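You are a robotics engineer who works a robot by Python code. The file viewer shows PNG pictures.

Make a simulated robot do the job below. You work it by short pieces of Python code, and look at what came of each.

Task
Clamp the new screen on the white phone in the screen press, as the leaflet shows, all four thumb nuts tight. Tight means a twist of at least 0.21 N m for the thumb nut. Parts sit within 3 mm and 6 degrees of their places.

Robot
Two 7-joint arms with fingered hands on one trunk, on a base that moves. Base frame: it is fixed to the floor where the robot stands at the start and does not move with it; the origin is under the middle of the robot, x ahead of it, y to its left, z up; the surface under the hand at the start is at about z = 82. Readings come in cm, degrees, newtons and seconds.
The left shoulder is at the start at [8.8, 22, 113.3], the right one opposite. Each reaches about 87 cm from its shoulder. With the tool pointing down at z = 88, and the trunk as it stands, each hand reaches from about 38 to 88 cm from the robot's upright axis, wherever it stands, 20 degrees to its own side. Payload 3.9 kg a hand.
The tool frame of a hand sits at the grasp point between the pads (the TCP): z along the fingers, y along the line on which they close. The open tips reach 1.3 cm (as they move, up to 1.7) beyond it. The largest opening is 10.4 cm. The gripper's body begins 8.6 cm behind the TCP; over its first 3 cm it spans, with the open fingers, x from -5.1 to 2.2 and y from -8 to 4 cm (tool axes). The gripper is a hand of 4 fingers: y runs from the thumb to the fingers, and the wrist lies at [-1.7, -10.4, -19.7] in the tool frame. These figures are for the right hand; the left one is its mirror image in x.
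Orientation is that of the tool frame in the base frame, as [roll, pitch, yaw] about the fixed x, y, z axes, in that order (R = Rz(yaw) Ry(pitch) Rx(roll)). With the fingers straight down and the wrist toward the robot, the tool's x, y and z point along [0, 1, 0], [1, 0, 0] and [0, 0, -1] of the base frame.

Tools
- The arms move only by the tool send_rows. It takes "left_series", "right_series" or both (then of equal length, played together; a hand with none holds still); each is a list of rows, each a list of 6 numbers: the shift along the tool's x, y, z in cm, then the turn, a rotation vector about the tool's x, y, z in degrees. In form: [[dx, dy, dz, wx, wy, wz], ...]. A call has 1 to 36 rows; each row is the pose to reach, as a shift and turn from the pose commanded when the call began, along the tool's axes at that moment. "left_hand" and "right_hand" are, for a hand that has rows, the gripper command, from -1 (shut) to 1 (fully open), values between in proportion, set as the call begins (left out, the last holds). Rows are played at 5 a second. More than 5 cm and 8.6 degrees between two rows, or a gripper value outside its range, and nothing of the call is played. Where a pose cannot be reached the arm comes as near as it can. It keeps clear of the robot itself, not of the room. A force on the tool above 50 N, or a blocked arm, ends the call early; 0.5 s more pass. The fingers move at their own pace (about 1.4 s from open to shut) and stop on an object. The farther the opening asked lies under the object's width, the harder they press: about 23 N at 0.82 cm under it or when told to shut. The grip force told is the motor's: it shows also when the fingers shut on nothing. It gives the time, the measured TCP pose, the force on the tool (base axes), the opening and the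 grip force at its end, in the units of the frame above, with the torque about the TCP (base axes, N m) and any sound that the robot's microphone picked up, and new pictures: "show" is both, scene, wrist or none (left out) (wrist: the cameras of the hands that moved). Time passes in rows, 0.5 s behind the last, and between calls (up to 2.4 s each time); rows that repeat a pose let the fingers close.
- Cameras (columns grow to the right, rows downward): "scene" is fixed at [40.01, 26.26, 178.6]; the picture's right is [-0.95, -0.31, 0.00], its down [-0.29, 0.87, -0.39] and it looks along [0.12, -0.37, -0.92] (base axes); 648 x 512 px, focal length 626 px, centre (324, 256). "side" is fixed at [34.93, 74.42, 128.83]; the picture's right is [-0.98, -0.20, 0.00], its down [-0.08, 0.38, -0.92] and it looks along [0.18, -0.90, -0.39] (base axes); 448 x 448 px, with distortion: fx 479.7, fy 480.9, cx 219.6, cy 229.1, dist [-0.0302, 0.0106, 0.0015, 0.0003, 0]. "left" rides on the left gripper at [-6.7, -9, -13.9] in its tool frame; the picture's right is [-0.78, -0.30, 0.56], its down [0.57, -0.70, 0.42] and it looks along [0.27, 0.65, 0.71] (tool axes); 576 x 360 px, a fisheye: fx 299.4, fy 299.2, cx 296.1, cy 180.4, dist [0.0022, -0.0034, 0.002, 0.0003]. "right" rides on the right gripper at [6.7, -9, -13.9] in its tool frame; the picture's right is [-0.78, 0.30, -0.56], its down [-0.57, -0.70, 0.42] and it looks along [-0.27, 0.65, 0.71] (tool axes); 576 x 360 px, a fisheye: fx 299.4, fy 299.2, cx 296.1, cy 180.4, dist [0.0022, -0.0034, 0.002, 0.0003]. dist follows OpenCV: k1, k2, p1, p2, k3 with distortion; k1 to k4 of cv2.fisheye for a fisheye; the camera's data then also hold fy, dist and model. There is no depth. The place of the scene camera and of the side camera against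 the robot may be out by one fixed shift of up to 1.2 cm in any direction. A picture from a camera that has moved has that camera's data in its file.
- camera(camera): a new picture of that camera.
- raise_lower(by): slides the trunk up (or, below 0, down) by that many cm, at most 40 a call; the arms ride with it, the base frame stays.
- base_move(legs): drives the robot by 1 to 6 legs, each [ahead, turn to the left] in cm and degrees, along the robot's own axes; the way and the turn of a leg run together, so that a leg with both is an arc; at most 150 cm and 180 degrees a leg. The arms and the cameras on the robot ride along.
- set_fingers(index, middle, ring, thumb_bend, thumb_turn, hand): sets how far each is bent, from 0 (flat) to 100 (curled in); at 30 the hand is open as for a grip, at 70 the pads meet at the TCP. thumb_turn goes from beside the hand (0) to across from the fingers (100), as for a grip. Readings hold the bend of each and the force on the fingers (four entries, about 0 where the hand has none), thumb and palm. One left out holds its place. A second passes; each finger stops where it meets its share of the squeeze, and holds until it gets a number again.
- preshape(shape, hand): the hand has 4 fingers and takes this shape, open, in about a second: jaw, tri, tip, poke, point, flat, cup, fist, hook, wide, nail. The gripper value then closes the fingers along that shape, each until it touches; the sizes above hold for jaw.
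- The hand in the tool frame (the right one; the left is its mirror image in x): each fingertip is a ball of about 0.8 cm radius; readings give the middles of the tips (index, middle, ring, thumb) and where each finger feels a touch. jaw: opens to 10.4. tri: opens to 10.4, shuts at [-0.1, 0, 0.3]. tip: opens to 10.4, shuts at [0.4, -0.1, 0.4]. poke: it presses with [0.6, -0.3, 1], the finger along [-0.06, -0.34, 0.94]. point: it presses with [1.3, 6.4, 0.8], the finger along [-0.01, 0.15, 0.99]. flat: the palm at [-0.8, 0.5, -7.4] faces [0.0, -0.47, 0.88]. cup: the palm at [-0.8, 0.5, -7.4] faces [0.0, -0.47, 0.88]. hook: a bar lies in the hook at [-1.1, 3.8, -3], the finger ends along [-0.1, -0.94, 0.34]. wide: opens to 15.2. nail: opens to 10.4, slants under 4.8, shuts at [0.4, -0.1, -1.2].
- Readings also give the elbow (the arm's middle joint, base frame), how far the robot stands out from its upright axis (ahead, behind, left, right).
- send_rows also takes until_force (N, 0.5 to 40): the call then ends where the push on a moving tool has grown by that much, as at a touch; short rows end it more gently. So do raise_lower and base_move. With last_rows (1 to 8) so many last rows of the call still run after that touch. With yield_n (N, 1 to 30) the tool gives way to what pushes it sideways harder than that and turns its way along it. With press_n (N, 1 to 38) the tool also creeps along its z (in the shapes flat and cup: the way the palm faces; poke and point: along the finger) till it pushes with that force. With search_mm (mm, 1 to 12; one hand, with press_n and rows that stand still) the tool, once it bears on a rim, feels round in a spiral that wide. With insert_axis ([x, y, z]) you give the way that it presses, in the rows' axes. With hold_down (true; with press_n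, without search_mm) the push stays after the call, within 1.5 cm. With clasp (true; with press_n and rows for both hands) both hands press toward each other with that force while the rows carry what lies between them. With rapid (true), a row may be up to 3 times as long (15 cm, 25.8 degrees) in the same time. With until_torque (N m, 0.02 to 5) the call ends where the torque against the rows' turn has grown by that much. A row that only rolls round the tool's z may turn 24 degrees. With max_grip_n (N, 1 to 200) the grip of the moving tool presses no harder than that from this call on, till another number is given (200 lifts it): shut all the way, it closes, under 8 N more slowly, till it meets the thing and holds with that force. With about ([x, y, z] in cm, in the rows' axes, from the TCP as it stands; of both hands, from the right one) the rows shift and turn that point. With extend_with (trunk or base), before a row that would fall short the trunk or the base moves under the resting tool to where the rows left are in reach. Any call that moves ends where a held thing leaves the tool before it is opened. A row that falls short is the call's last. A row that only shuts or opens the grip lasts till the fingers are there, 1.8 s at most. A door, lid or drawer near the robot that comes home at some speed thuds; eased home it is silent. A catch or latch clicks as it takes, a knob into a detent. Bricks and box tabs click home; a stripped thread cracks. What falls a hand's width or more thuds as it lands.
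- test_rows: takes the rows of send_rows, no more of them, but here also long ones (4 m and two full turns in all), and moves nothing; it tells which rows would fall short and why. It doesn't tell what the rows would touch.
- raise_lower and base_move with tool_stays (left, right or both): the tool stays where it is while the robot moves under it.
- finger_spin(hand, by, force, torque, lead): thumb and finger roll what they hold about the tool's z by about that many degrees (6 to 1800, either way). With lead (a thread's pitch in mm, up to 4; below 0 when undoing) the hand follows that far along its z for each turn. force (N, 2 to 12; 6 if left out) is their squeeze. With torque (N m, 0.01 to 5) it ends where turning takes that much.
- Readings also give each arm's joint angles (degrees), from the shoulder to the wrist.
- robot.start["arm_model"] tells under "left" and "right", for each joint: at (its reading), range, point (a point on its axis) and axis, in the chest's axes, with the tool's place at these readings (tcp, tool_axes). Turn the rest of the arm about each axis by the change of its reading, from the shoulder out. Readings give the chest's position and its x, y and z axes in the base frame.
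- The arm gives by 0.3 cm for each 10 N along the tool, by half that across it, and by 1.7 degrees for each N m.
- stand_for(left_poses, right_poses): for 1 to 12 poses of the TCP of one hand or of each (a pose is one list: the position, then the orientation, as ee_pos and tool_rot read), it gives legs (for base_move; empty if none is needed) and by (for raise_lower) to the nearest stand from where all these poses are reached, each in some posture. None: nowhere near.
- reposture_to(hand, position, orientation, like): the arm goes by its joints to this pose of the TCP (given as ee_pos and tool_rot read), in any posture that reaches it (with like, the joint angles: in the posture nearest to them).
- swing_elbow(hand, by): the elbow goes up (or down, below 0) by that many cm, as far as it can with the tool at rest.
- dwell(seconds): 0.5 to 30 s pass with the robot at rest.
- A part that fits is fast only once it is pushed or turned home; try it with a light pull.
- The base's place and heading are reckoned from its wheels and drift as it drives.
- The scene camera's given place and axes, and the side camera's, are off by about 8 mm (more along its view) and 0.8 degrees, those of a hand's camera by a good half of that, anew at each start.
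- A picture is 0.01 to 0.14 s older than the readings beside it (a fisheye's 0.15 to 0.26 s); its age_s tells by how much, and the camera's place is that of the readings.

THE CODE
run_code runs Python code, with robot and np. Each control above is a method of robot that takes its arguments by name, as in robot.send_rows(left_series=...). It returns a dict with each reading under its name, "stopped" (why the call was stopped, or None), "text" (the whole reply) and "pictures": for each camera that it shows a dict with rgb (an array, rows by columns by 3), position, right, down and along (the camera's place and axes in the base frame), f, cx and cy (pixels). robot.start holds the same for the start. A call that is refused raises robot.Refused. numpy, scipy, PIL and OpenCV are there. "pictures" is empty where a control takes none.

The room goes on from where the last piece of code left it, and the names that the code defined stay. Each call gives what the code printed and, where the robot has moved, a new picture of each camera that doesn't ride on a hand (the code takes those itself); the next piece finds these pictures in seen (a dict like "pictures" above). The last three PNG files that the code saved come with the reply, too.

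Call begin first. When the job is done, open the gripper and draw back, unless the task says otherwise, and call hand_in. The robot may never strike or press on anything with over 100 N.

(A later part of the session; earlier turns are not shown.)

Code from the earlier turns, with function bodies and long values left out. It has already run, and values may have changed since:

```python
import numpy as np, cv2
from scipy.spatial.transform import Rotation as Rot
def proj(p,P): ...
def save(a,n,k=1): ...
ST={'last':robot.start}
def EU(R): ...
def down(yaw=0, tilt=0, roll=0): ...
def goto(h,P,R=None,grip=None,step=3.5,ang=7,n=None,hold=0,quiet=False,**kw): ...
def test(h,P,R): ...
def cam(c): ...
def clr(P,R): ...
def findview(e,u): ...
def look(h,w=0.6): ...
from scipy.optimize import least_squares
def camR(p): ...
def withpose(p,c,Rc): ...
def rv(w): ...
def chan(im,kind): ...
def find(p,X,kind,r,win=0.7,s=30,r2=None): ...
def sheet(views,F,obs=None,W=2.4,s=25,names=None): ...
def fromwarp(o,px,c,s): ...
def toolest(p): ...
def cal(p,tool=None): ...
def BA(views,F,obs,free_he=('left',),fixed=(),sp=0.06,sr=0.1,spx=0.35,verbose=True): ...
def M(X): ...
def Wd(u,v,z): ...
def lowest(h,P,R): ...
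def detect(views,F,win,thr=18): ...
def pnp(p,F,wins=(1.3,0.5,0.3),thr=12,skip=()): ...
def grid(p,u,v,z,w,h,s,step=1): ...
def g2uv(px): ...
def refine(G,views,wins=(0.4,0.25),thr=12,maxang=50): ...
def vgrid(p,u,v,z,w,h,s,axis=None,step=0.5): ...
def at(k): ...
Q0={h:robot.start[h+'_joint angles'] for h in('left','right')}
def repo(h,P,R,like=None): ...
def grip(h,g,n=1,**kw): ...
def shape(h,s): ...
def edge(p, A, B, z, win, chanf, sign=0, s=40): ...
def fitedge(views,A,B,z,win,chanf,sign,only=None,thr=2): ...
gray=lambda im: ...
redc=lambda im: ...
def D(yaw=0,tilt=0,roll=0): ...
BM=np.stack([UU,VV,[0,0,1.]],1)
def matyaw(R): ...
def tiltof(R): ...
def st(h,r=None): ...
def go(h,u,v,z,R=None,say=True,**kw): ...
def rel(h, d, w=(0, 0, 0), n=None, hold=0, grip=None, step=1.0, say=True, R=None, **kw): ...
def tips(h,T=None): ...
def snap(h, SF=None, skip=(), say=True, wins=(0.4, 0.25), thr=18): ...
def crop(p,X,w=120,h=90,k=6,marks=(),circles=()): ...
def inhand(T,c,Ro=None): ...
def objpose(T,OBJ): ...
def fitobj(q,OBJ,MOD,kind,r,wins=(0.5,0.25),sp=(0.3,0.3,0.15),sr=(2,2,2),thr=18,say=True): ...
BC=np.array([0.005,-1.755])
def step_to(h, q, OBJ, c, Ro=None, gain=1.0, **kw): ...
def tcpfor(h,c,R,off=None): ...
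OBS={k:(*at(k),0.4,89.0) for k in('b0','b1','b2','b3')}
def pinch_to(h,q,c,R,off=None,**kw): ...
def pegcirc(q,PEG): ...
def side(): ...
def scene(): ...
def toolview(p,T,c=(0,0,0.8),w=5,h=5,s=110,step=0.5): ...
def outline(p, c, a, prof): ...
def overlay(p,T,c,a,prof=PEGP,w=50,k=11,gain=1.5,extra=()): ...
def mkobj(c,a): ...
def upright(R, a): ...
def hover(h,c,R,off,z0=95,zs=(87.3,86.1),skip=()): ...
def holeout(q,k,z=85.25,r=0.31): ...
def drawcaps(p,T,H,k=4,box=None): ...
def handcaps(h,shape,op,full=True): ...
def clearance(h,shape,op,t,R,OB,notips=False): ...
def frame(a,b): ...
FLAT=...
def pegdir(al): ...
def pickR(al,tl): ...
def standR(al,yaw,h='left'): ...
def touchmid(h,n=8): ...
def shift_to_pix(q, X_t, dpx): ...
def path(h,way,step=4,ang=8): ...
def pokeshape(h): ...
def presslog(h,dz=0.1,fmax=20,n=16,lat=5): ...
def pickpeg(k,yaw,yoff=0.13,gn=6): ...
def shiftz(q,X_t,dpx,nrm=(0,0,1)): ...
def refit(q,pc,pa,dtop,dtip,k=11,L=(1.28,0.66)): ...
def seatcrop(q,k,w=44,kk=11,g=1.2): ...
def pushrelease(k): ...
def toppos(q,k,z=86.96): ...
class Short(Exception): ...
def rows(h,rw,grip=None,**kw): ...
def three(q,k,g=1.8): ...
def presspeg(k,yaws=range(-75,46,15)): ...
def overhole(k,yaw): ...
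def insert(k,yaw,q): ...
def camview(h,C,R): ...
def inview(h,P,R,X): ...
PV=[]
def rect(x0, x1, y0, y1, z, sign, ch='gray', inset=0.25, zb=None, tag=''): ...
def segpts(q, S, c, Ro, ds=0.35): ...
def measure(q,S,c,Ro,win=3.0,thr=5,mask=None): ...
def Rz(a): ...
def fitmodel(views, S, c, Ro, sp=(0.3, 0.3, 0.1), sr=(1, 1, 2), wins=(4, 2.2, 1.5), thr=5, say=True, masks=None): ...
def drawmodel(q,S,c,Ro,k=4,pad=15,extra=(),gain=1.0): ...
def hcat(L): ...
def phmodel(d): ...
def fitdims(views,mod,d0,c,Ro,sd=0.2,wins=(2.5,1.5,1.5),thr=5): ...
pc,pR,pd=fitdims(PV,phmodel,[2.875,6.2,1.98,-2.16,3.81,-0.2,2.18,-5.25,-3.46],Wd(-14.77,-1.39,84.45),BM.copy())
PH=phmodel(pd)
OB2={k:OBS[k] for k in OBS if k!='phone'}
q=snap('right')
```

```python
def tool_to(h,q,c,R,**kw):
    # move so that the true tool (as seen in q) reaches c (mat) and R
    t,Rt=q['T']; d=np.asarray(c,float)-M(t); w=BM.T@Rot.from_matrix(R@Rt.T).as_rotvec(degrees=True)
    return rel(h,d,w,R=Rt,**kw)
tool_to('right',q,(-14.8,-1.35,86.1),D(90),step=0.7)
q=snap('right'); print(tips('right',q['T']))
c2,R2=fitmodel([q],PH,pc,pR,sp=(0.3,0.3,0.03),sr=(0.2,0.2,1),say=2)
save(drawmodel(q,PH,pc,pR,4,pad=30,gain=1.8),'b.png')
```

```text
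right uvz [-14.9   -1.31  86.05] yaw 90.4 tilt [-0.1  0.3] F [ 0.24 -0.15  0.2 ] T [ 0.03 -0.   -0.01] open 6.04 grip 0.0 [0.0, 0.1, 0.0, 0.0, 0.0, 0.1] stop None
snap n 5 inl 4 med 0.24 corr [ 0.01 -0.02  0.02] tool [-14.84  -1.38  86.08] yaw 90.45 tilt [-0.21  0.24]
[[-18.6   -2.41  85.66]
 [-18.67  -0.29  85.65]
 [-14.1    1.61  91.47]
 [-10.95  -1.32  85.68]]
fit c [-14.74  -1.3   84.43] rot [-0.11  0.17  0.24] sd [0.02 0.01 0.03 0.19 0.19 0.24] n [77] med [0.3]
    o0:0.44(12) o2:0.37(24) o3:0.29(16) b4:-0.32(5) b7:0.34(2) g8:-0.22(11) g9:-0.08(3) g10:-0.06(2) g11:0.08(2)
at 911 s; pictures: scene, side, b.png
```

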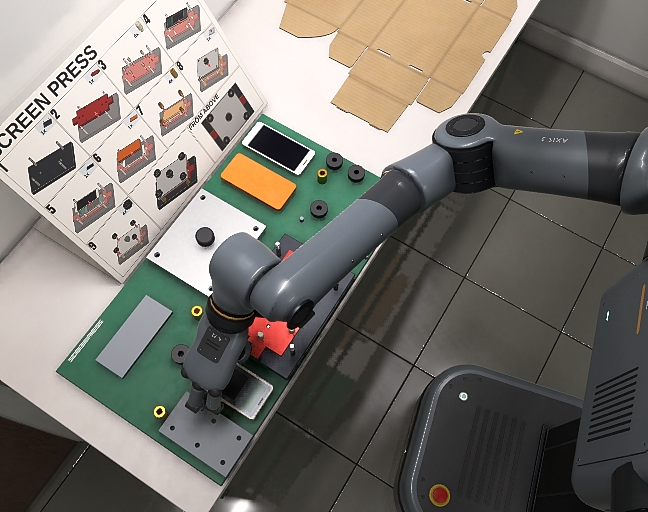

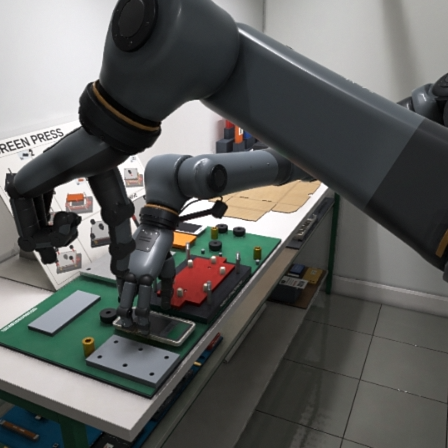

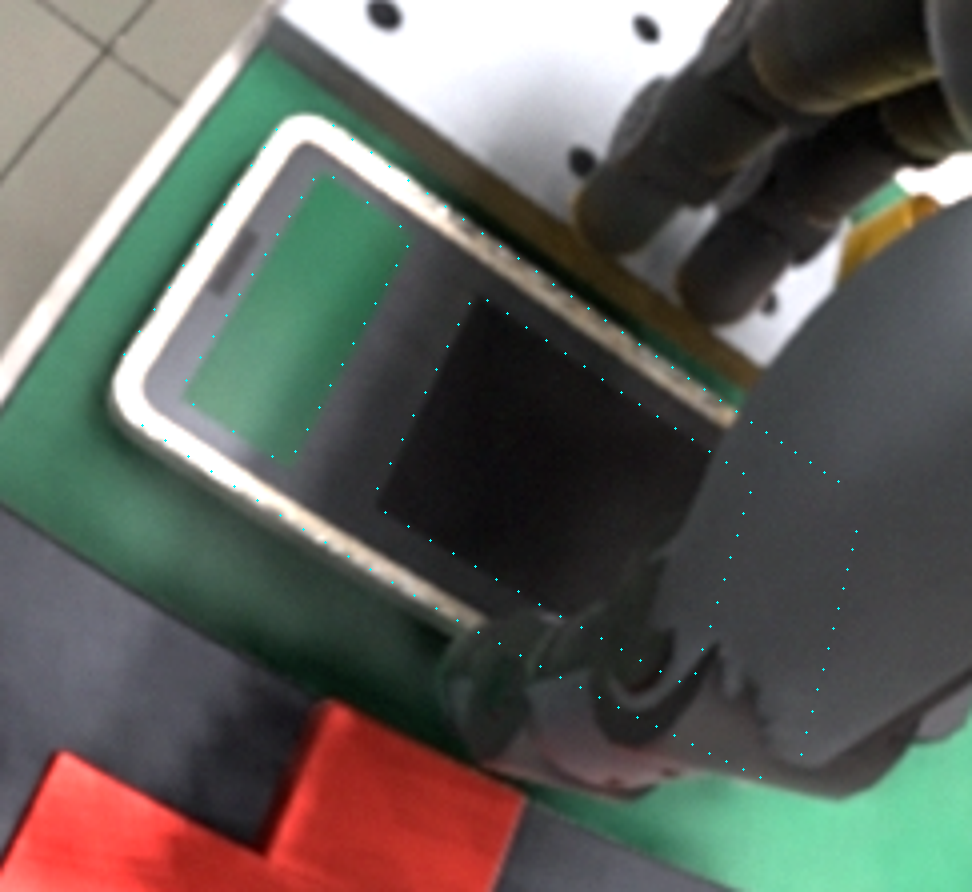

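```python
r=tool_to('right',q,(-14.8,-1.35,84.62),D(90),step=0.08,until_force=2.5)
q=snap('right'); print(tips('right',q['T']))
c2,R2=fitmodel([q],PH,pc,pR,sp=(0.3,0.3,0.03),sr=(0.2,0.2,1),say=2)
save(drawmodel(q,PH,pc,pR,4,pad=30,gain=1.8),'b.png')
print(r['text'][:400])
```

```text
right uvz [-14.81  -1.24  84.71] yaw 90.0 tilt [ 0.1 -0.2] F [0.63 0.36 1.6 ] T [0. 0. 0.] open 6.05 grip 0.0 [0.1, 0.5, 0.0, 0.1, 0.0, 0.0] stop None
snap n 4 inl 3 med 0.24 corr [ 0.01 -0.08 -0.03] tool [-14.83  -1.4   84.69] yaw 89.98 tilt [ 0.04 -0.19]
[[-18.6   -2.4   84.26]
 [-18.65  -0.28  84.23]
 [-14.09   1.62  90.06]
 [-10.94  -1.38  84.3 ]]
fit c [-14.74  -1.31  84.43] rot [-0.11  0.16  0.19] sd [0.02 0.01 0.03 0.19 0.19 0.26] n [73] med [0.33]
    o0:0.43(12) o2:0.38(22) o3:0.42(16) b4:-0.44(5) g8:-0.11(11) g9:0.13(2) g10:-0.43(3) g11:0.07(2)
clock: 915.4
left_ee_pos: [55.9, 36.06, 107.95]
left_tool_rot: [179.7, 0.1, 90.0]
left_ft_force: [-0.4, -0.6, -0.1]
left_torque: [-0.02, 0.01, 0.0]
left_opening: 6.59
left_gripper_force: 0.0
left_shape: tip
left_bend: [47.0, 93.0, 95.0, 44.0, 99.0]
left_finger forces: [0.0, 0.1, 0.0, 0.1, 0.0, 0.0]
left_fingertips: [[-1.0, 3.83, 0.37], [1.08, -0.33, -4.58], [2.96, -0.69, -5.47], [-0.07, -3.98, 0.2
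at 916 s; pictures: scene, side, b.png
```

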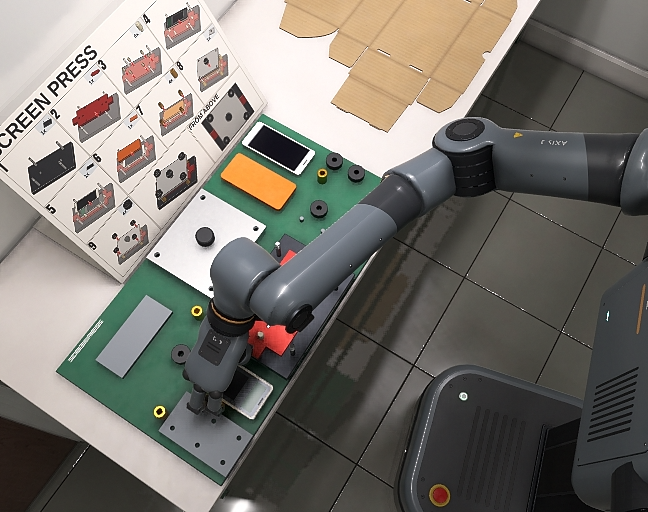

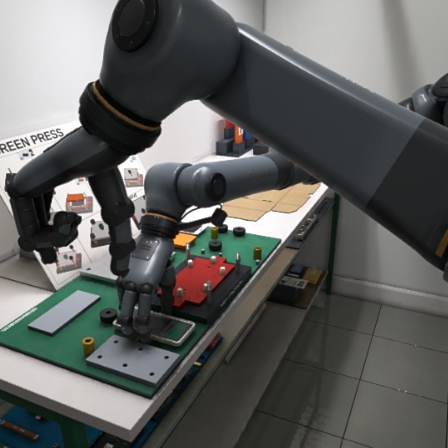

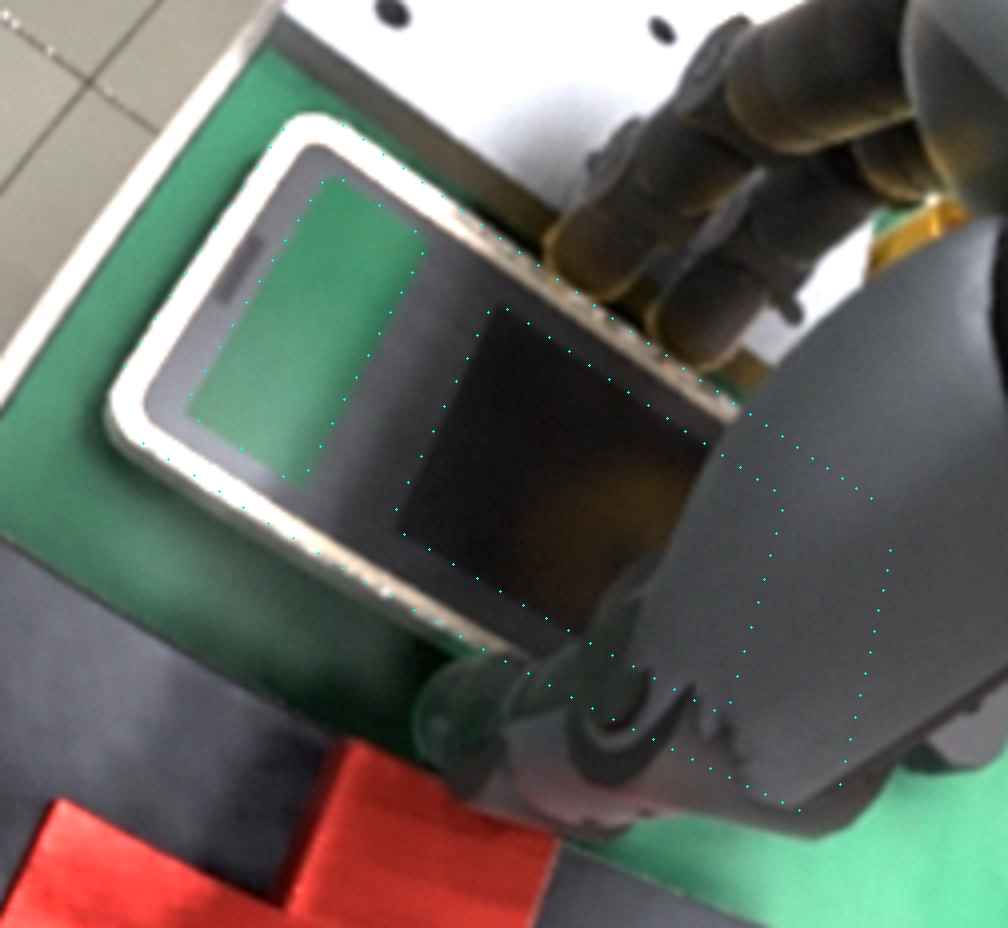

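```python
grip('right',-1,4,max_grip_n=12); st('right'); print(ST['last']['right_fingertips'])
q0=snap('right'); print(tips('right',q0['T']))
c2,R2=fitmodel([q0],PH,pc,pR,sp=(0.3,0.3,0.03),sr=(0.5,0.5,2),say=2)
rel('right',(0,0,1.2),step=0.25,hold=2)
q=snap('right')
def carry(T0,T1,c,Ro):
    t0,R0=T0; t1,R1=T1; return t1+R1@R0.T@(c-t0),R1@R0.T@Ro
c3,R3=carry(q0['T'],q['T'],c2,R2); print('pred',M(c3))
c4,R4=fitmodel([q],PH,c3,R3,sp=(0.2,0.2,0.2),sr=(2,2,2),say=2)
save(drawmodel(q,PH,c4,R4,4,pad=30,gain=1.8),'b.png')
```

```text
right uvz [-14.81  -1.2   84.68] yaw 90.0 tilt [-0.  -0.1] F [ 0.12 -0.06  0.14] T [-0.    0.02  0.02] open 5.2 grip 11.5 [5.7, 6.2, 0.1, 0.0, 11.9, 0.0] stop None
[[0.95, 3.44, 0.48], [-1.08, 3.41, 0.41], [-2.97, -0.65, -6.12], [-0.07, -3.67, 0.29]]
snap n 4 inl 3 med 0.19 corr [ 0.01 -0.08 -0.02] tool [-14.83  -1.38  84.66] yaw 89.97 tilt [ 0.04 -0.18]
[[-18.27  -2.33  84.18]
 [-18.24  -0.3   84.24]
 [-14.35   1.63  90.95]
 [-11.16  -1.31  84.37]]
fit c [-14.79  -1.29  84.43] rot [-0.25  0.59 -0.01] sd [0.02 0.01 0.03 0.42 0.34 0.31] n [68] med [0.28]
    o0:0.50(12) o2:0.24(17) o3:0.28(16) b4:-0.33(6) g8:-0.24(11) g9:-0.05(2) g10:-0.52(2) g11:0.02(2)
right uvz [-14.91  -1.27  85.71] yaw 90.0 tilt [ 0.1 -0.2] F [ 0.22 -0.11 -1.28] T [-0.01 -0.03  0.03] open 5.2 grip 11.8 [5.8, 5.9, 0.0, 0.0, 11.8, 0.1] stop None
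snap n 5 inl 4 med 0.10 corr [ 0.01 -0.01  0.04] tool [-14.85  -1.34  85.76] yaw 90.00 tilt [ 0.04 -0.21]
pred [-14.81  -1.25  85.53]
fit c [-14.76  -1.27  85.62] rot [-1.25 -0.16 -0.1 ] sd [0.06 0.01 0.11 0.75 0.83 0.4 ] n [61] med [0.21]
    o0:0.29(12) o2:-0.01(16) o3:0.03(16) b4:-0.13(1) g8:-0.39(11) g9:-0.06(1) g10:-0.15(2) g11:-0.29(2)
at 920 s; pictures: scene, side, b.png
```

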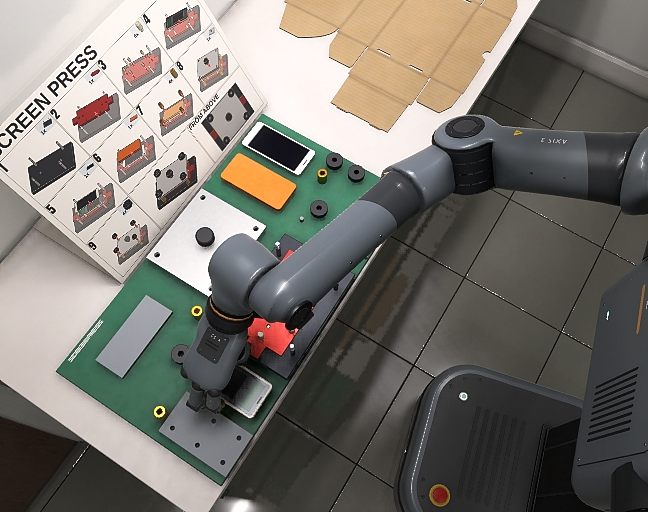

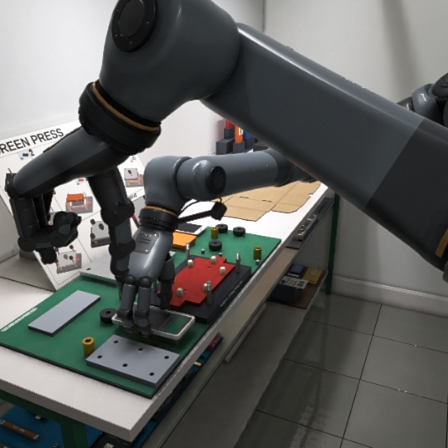

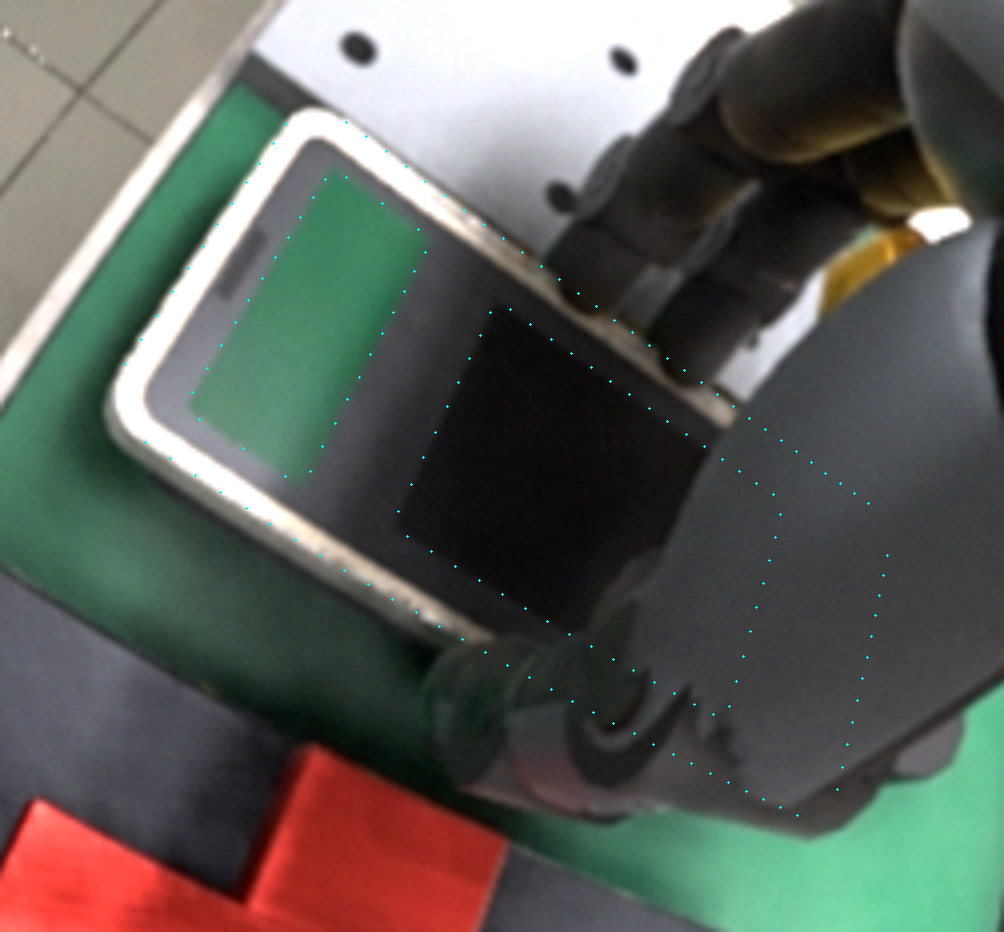

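```python
PHI=(q['T'][1].T@(c4-q['T'][0]),q['T'][1].T@R4)
go('right',-14.8,-1.35,93,D(90),step=1.5)
print(test('right',Wd(*BC,93),D(0))[:60])
go('right',BC[0],BC[1],93,D(0),step=2,ang=5)
print(ST['last']['right_joint angles'],ST['last']['right_fingertips'])
q=snap('right'); t,R=q['T']
c4,R4=fitmodel([q],PH,t+R@PHI[0],R@PHI[1],sp=(0.2,0.2,0.2),sr=(2,2,2),say=2)
save(drawmodel(q,PH,c4,R4,4,pad=50,gain=1.3),'b.png')
```

```text
right uvz [-14.76  -1.35  93.12] yaw 89.9 tilt [-0.2  0.3] F [ 0.   0.  -2.2] T [0.02 0.07 0.  ] open 5.2 grip 11.9 [5.9, 5.9, 0.0, 0.1, 11.8, 0.1] stop None
every row is in reach
right fingertips at the last pose, as 
right uvz [-0.05 -1.85 92.87] yaw -0.3 tilt [0.1 0.2] F [0.39 0.09 0.  ] T [ 0.02 -0.04  0.02] open 5.2 grip 11.9 [5.9, 5.8, 0.0, 0.0, 11.8, 0.1] stop None
[49.2, 31.5, -54.2, 116.5, 23.1, -106.7, 83.1] [[0.95, 3.44, 0.48], [-1.08, 3.41, 0.41], [-2.95, -0.51, -6.33], [-0.07, -3.67, 0.29]]
snap n 8 inl 6 med 0.08 corr [0.01 0.   0.04] tool [-0.07 -1.82 92.9 ] yaw -0.33 tilt [0.16 0.18]
fit c [ 0.01 -1.93 92.76] rot [ -1.62   0.24 -90.27] sd [0.01 0.04 0.06 0.52 0.59 0.31] n [92] med [0.17]
    o0:0.18(12) o2:0.08(17) o3:0.12(14) b4:0.02(9) b6:-0.28(5) b7:-0.10(7) g8:-0.28(11) g9:-0.04(11) g10:-0.43(3) g11:-0.29(3)
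at 926 s; pictures: scene, side, b.png
```

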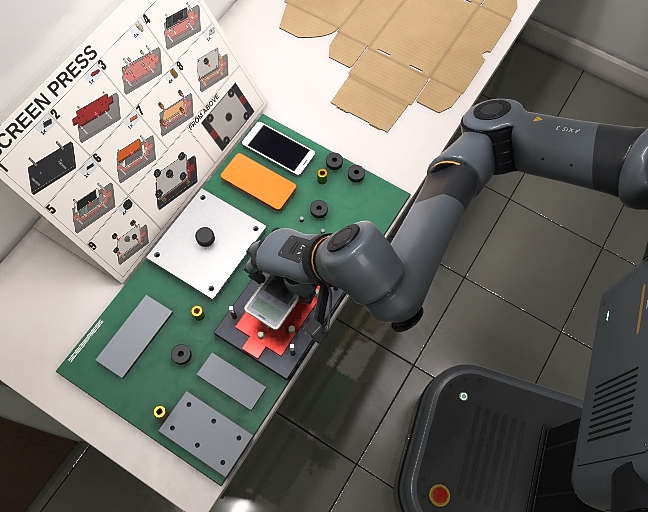

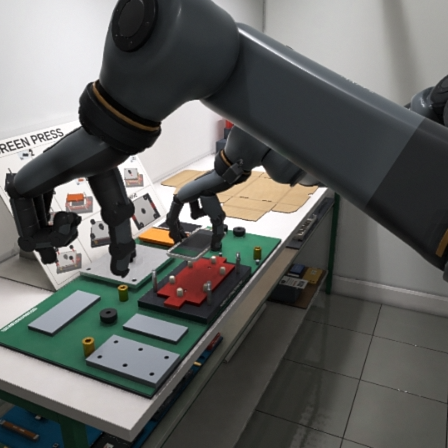

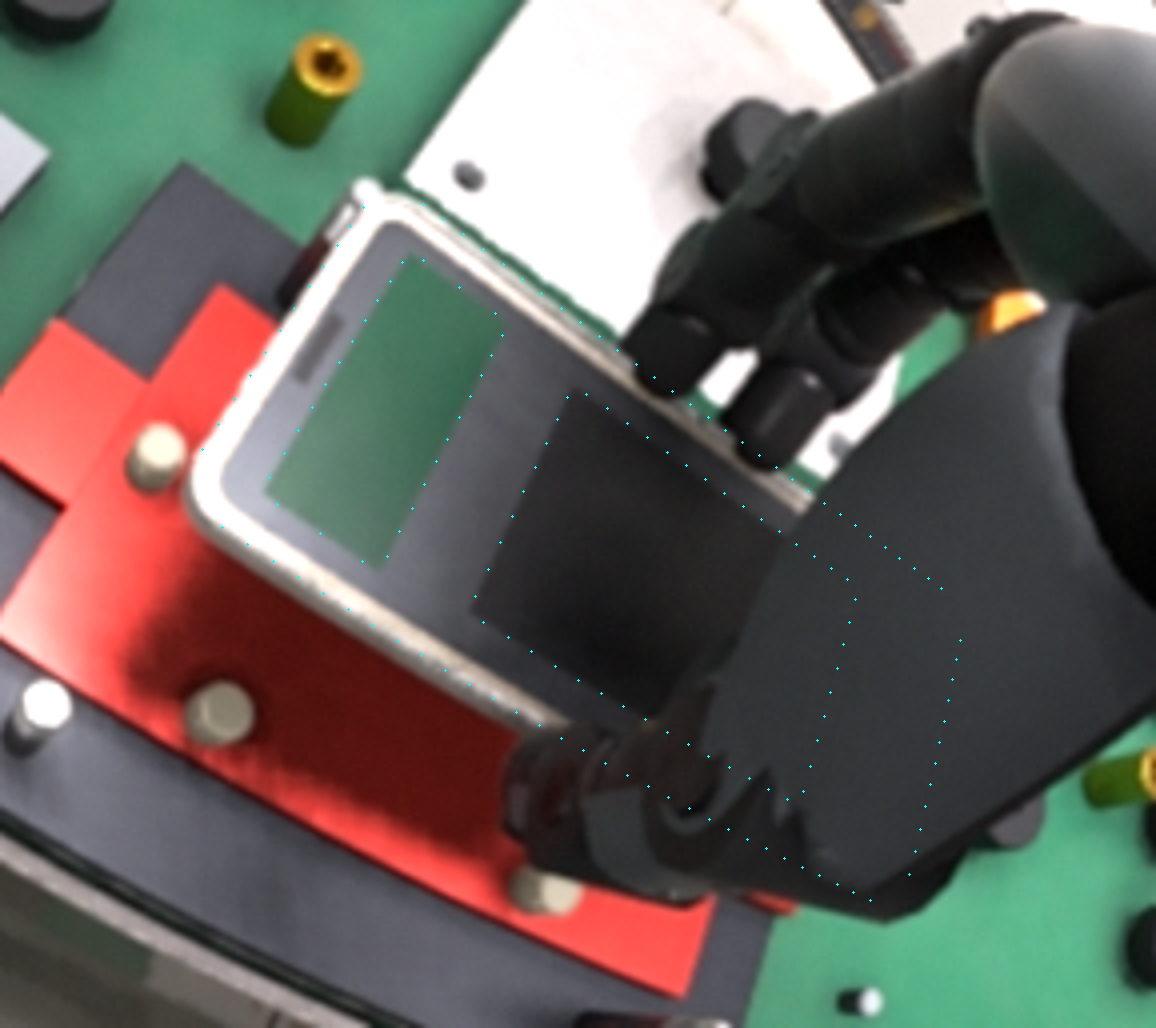

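```python
def obj_to(h,q,c,Ro,ct,Rt_,gain=1.0,**kw):
    # bring the held thing, now at (c,Ro), to (ct (mat), Rt_)
    t,R=q['T']; dR=Rt_@Ro.T; t2=Wd(*ct)+dR@(t-c)
    return rel(h,(M(t2)-M(t))*gain,BM.T@Rot.from_matrix(dR).as_rotvec(degrees=True)*gain,R=R,**kw)
RT=BM@Rz(-90)
PEGC=[(Wd(OBS[k][0],OBS[k][1],86.53),0.36) for k in OBS if k.startswith('qr')]
def track(h,S,INH,say=2,sp=(0.15,0.15,0.1),sr=(1.5,1.5,1.5),skip=(),thr=5):
    q=snap(h,skip=skip); t,R=q['T']; c,Ro=fitmodel([q],S,t+R@INH[0],R@INH[1],sp=sp,sr=sr,say=say,thr=thr); print('   in hand',R.T@(c-t))
    return q,c,Ro,(R.T@(c-t),R.T@Ro)
PHI=(q['T'][1].T@(c4-q['T'][0]),q['T'][1].T@R4); print(PHI[0])
obj_to('right',q,c4,R4,(BC[0],BC[1],88.0),RT,step=1.0)
q,c4,R4,PHI=track('right',PH,PHI)
obj_to('right',q,c4,R4,(BC[0],BC[1],87.65),RT,step=0.2)
q,c4,R4,PHI=track('right',PH,PHI); print(q['used'])
save(drawmodel(q,PH,c4,R4,4,pad=40,gain=1.3,extra=PEGC),'b.png')
```

```text
[-0.08 -0.11  0.14]
right uvz [-0.18 -1.71 88.28] yaw 0.2 tilt [ 1.6  -0.19] F [-0.   -0.41 -1.  ] T [0.01 0.02 0.04] open 5.22 grip 12.0 [5.8, 6.6, 0.0, 0.0, 12.4, 0.0] stop None
snap n 6 inl 6 med 0.17 corr [-0.    0.04 -0.03] tool [-0.09 -1.63 88.17] yaw 0.06 tilt [ 1.7  -0.19]
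fit c [-0.03 -1.73 88.02] rot [  1.82   0.48 -90.37] sd [0.01 0.03 0.05 0.47 0.58 0.28] n [94] med [0.14]
    o0:0.03(12) o2:0.07(17) o3:0.13(16) b4:-0.04(9) b6:-0.16(5) b7:-0.19(7) g8:-0.14(11) g9:-0.18(11) g10:-0.53(3) g11:-0.18(3)
   in hand [-0.05 -0.11  0.15]
right uvz [ 0.03 -1.63 87.9 ] yaw 0.6 tilt [-0.09 -0.6 ] F [-0.29 -0.48 -1.8 ] T [ 0.01  0.03 -0.01] open 5.22 grip 12.4 [5.7, 6.8, 0.0, 0.2, 12.4, 0.1] stop None
snap n 6 inl 5 med 0.10 corr [-0.03 -0.06 -0.02] tool [ 0.   -1.67 87.83] yaw 0.54 tilt [-0.09 -0.71]
fit c [ 0.1  -1.78 87.69] rot [  0.27  -0.05 -89.13] sd [0.01 0.03 0.05 0.47 0.56 0.28] n [93] med [0.14]
    o0:0.11(12) o2:0.11(17) o3:0.12(15) b4:0.00(9) b6:-0.19(6) b7:-0.21(7) g8:-0.18(11) g9:-0.10(10) g10:-0.53(3) g11:-0.15(3)
   in hand [-0.09 -0.11  0.14]
{'t2': np.float64(0.1), 't3': np.float64(0.2), 'b2': np.float64(1.0), 'h1': np.float64(0.1), 'h3': np.float64(0.1), 'h0': np.float64(0.1)}
at 929 s; pictures: scene, side, b.png
```

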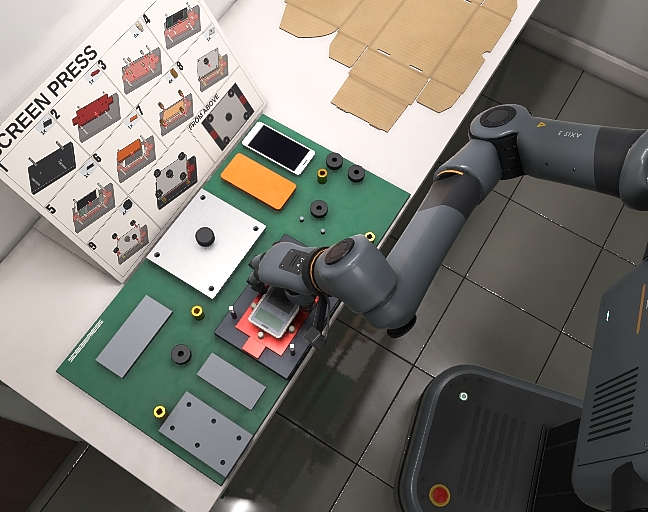

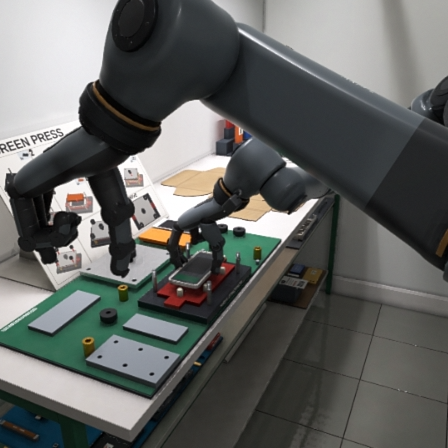

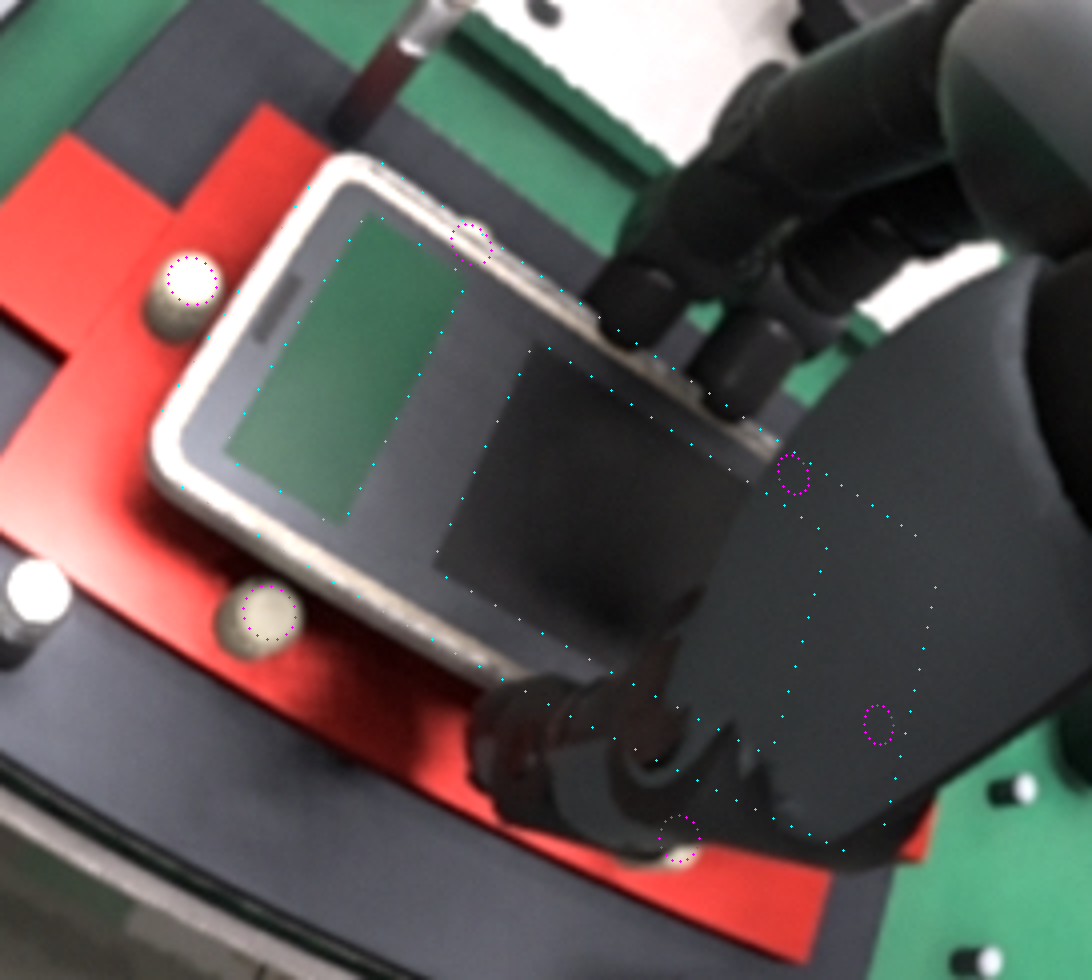

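```python
tool_to('right',q,(-0.06,-1.65,87.65),D(0),step=0.2)
q,c4,R4,PHI=track('right',PH,PHI)
r=tool_to('right',q,(-0.06,-1.65,86.3),D(0),step=0.06,until_force=2.5)
q,c4,R4,PHI=track('right',PH,PHI)
save(drawmodel(q,PH,c4,R4,4,pad=40,gain=1.3,extra=PEGC),'b.png')
```

```text
right uvz [-0.08 -1.63 87.76] yaw 0.2 tilt [ 0.1 -0.2] F [-0.   -0.41 -1.3 ] T [ 0.01 -0.01  0.  ] open 5.22 grip 11.8 [5.7, 6.8, 0.1, 0.0, 12.5, 0.0] stop None
snap n 6 inl 6 med 0.16 corr [-0.12  0.03  0.03] tool [-0.04 -1.64 87.68] yaw 0.06 tilt [ 0.1  -0.06]
fit c [ 0.06 -1.74 87.54] rot [  0.56   0.61 -89.58] sd [0.01 0.03 0.05 0.47 0.56 0.28] n [93] med [0.15]
    o0:0.08(12) o2:0.12(17) o3:0.09(15) b4:-0.04(9) b6:-0.21(5) b7:-0.20(7) g8:-0.19(11) g9:-0.13(11) g10:-0.39(3) g11:-0.06(3)
   in hand [-0.09 -0.1   0.14]
right uvz [-0.08 -1.7  86.59] yaw 0.2 tilt [ 0.1 -0.2] F [0.61 0.87 0.1 ] T [-0.04  0.    0.02] open 5.26 grip 11.8 [5.8, 5.6, 0.1, 0.0, 12.8, 0.0] stop stopped in row 23 (right hand): the force on the tool changed by as much as was asked; the commanded pose now lies on the row's line, as far along as the tool got
snap n 6 inl 6 med 0.25 corr [-0.03 -0.02 -0.01] tool [-0.11 -1.68 86.47] yaw 0.07 tilt [ 0.14 -0.19]
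fit c [-0.03 -1.79 86.29] rot [ -0.36   0.77 -89.86] sd [0.01 0.03 0.05 0.47 0.56 0.28] n [91] med [0.14]
    o0:0.03(12) o2:0.13(18) o3:0.07(13) b4:0.04(9) b6:-0.35(5) b7:-0.03(6) g8:-0.16(11) g9:-0.10(11) g10:-0.42(3) g11:-0.18(3)
   in hand [-0.08 -0.11  0.18]
at 936 s; pictures: scene, side, b.png
```

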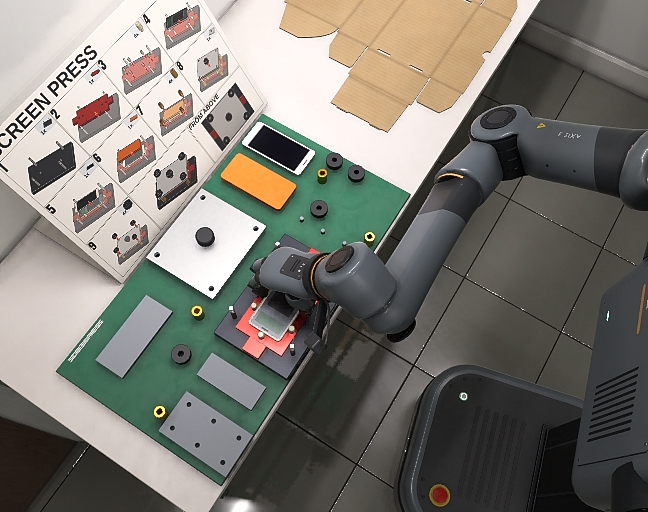

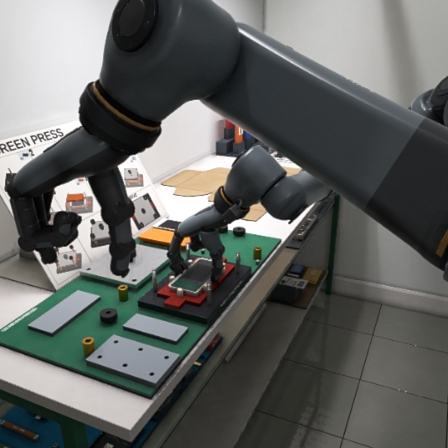

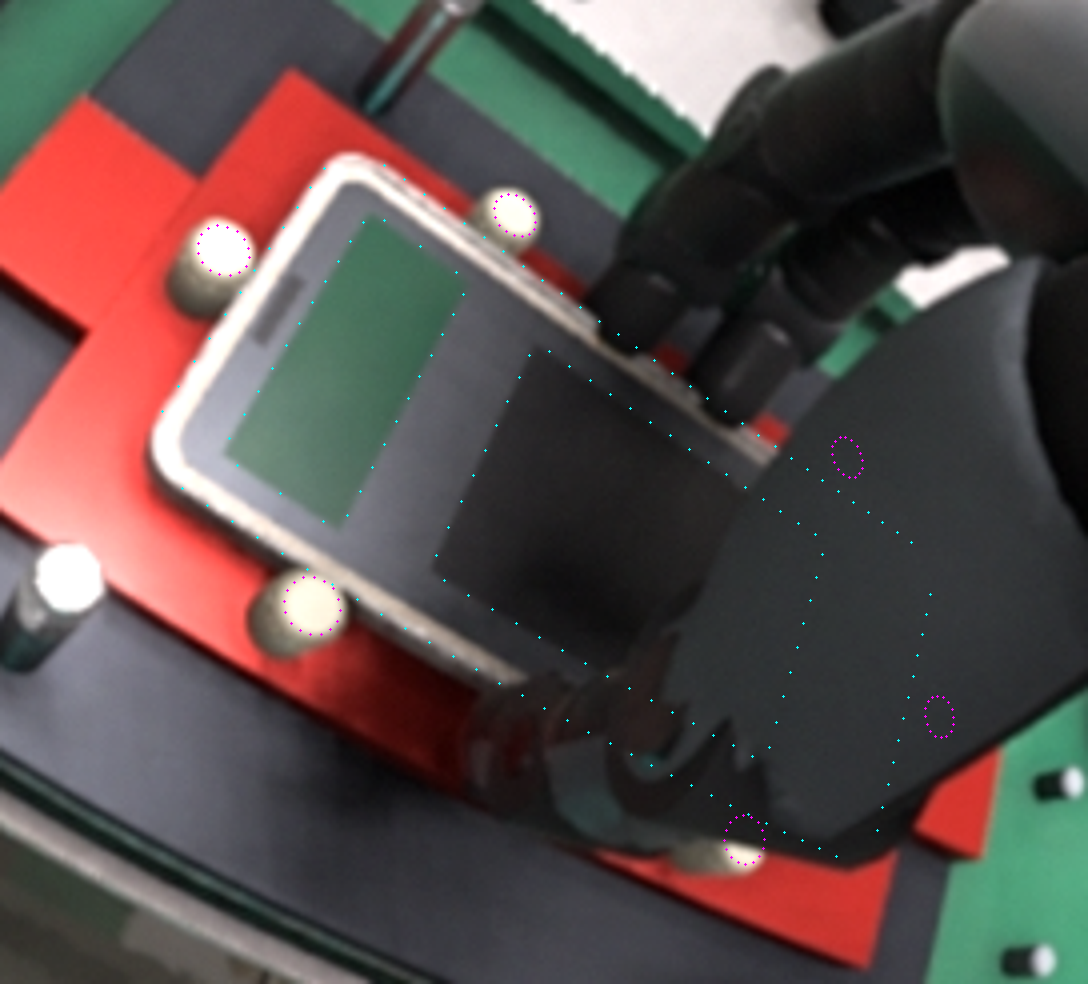

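```python
r=grip('right',0.3,4); st('right')
rel('right',(0,0,2.5),step=0.5)
go('right',2,-1,92,D(0),step=1.5)
q=snap('right')
c5,R5=fitmodel([q],PH,Wd(*BC,86.02),RT,sp=(0.2,0.2,0.2),sr=(2,2,2),say=2)
save(drawmodel(q,PH,c5,R5,4,pad=40,gain=1.3,extra=PEGC),'b.png')
```

```text
right uvz [-0.09 -1.69 86.58] yaw 0.1 tilt [ 0.1 -0.1] F [0.09 0.04 0.24] T [-0.    0.02  0.01] open 7.05 grip 0.2 [0.0, 0.1, 0.1, 0.0, 0.1, 0.1] stop None
right uvz [-0.12 -1.74 89.  ] yaw 0.1 tilt [ 0.1 -0.1] F [ 0.43 -0.51  0.1 ] T [-0.03  0.    0.02] open 7.05 grip 0.1 [0.1, 0.0, 0.0, 0.0, 0.0, 0.0] stop None
right uvz [ 1.99 -0.97 92.04] yaw 0.1 tilt [ 0.  -0.1] F [-0.15 -0.65  0.3 ] T [-0.01  0.02 -0.04] open 7.05 grip 0.0 [0.0, 0.1, 0.0, 0.1, 0.2, 0.1] stop None
snap n 8 inl 7 med 0.11 corr [ 0.   -0.04  0.  ] tool [ 2.11 -0.98 92.01] yaw 0.07 tilt [ 0.06 -0.04]
fit c [-0.   -1.78 86.02] rot [ -0.2    0.59 -90.04] sd [0.01 0.02 0.06 0.63 0.56 0.22] n [145] med [0.12]
    o0:0.13(12) o1:-0.44(3) o2:0.13(31) o3:0.00(25) b4:-0.07(9) b5:-0.01(7) b6:-0.30(15) b7:-0.03(15) g8:-0.10(11) g9:-0.03(11) g10:-0.39(3) g11:-0.05(3)
at 940 s; pictures: scene, side, b.png
```

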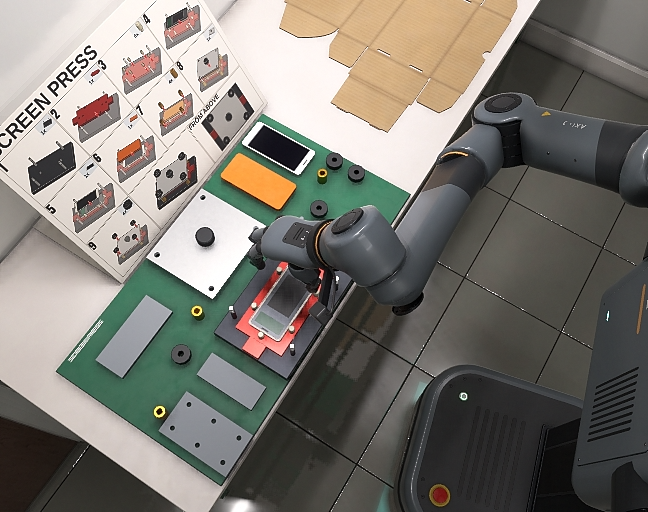

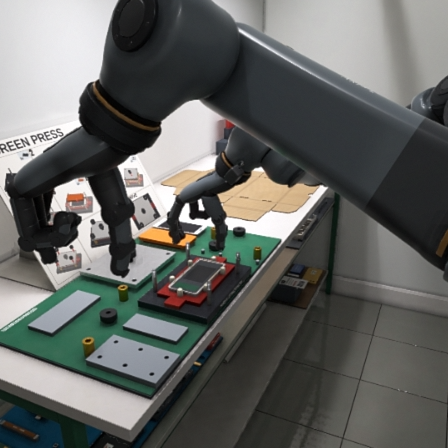

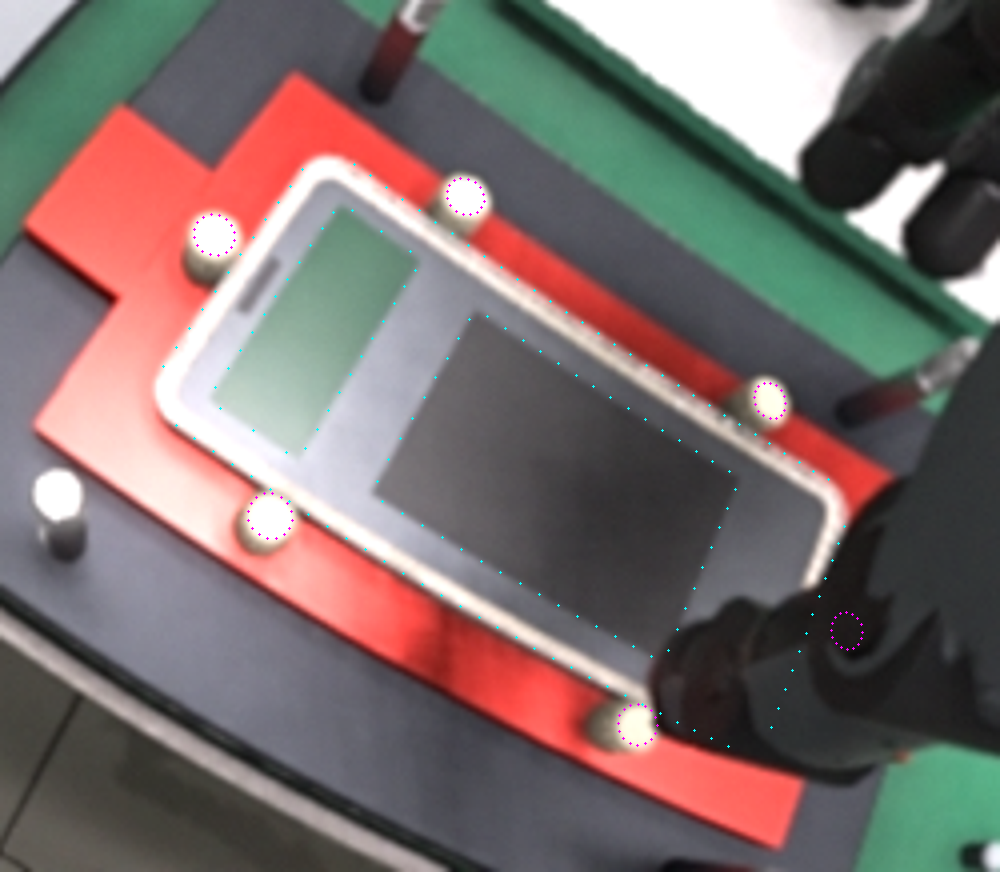

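```python
OBS['phone']=(-6.2,6.2,-4.65,1.15,86.05)
SV=[]
for P,R in [((17,17,95),D(10)),((22,20,95),D(50,-8)),((19,16,94),D(90)),((21,19,95),D(90,10))]:
    P=Wd(*P); t=test('right',P,R); print(clearance('right','tri',7,P,R,{**OBS,**FLAT}),t[:40])
    if M(P)[1]>17.5: P=Wd(M(P)[0],17.5,M(P)[2])
    if 'every row' in t:
        goto('right',P,R,quiet=True); SV.append(snap('right'))
save(hcat([grid(q,19.5,14.5,84.0,16,16,24,1) for q in SV]),'a.png')
p=scene(); save(grid(p,-14.75,-1.35,83.65,10,14,40,1),'b.png')
```

```text
(9.35, 'pad', [1.0, 4.2, 0.4]) every row is in reach
right fingertips a
snap n 3 inl 3 med 0.12 corr [-0.04  0.04  0.  ] tool [17.05 16.87 94.87] yaw 9.67 tilt [-0.2   0.21]
(9.34, 'screen', [-0.0, -4.4, 0.3]) every row is in reach
right fingertips a
snap n 6 inl 6 med 0.11 corr [-0.05 -0.01 -0.01] tool [21.9  17.45 95.03] yaw 50.27 tilt [-6.23  5.26]
(8.3, 'pad', [-1.1, 4.3, 0.4]) every row is in reach
right fingertips a
snap n 8 inl 8 med 0.11 corr [-0.03  0.06 -0.02] tool [19.05 15.88 94.  ] yaw 89.77 tilt [-0.14 -0.13]
(8.56, 'pad', [-1.1, 4.3, 0.4]) every row is in reach
right fingertips a
snap n 8 inl 8 med 0.15 corr [-0.07  0.01  0.02] tool [21.02 17.56 95.02] yaw 90.10 tilt [10.14  0.05]
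at 949 s; pictures: scene, side, a.png, b.png
```

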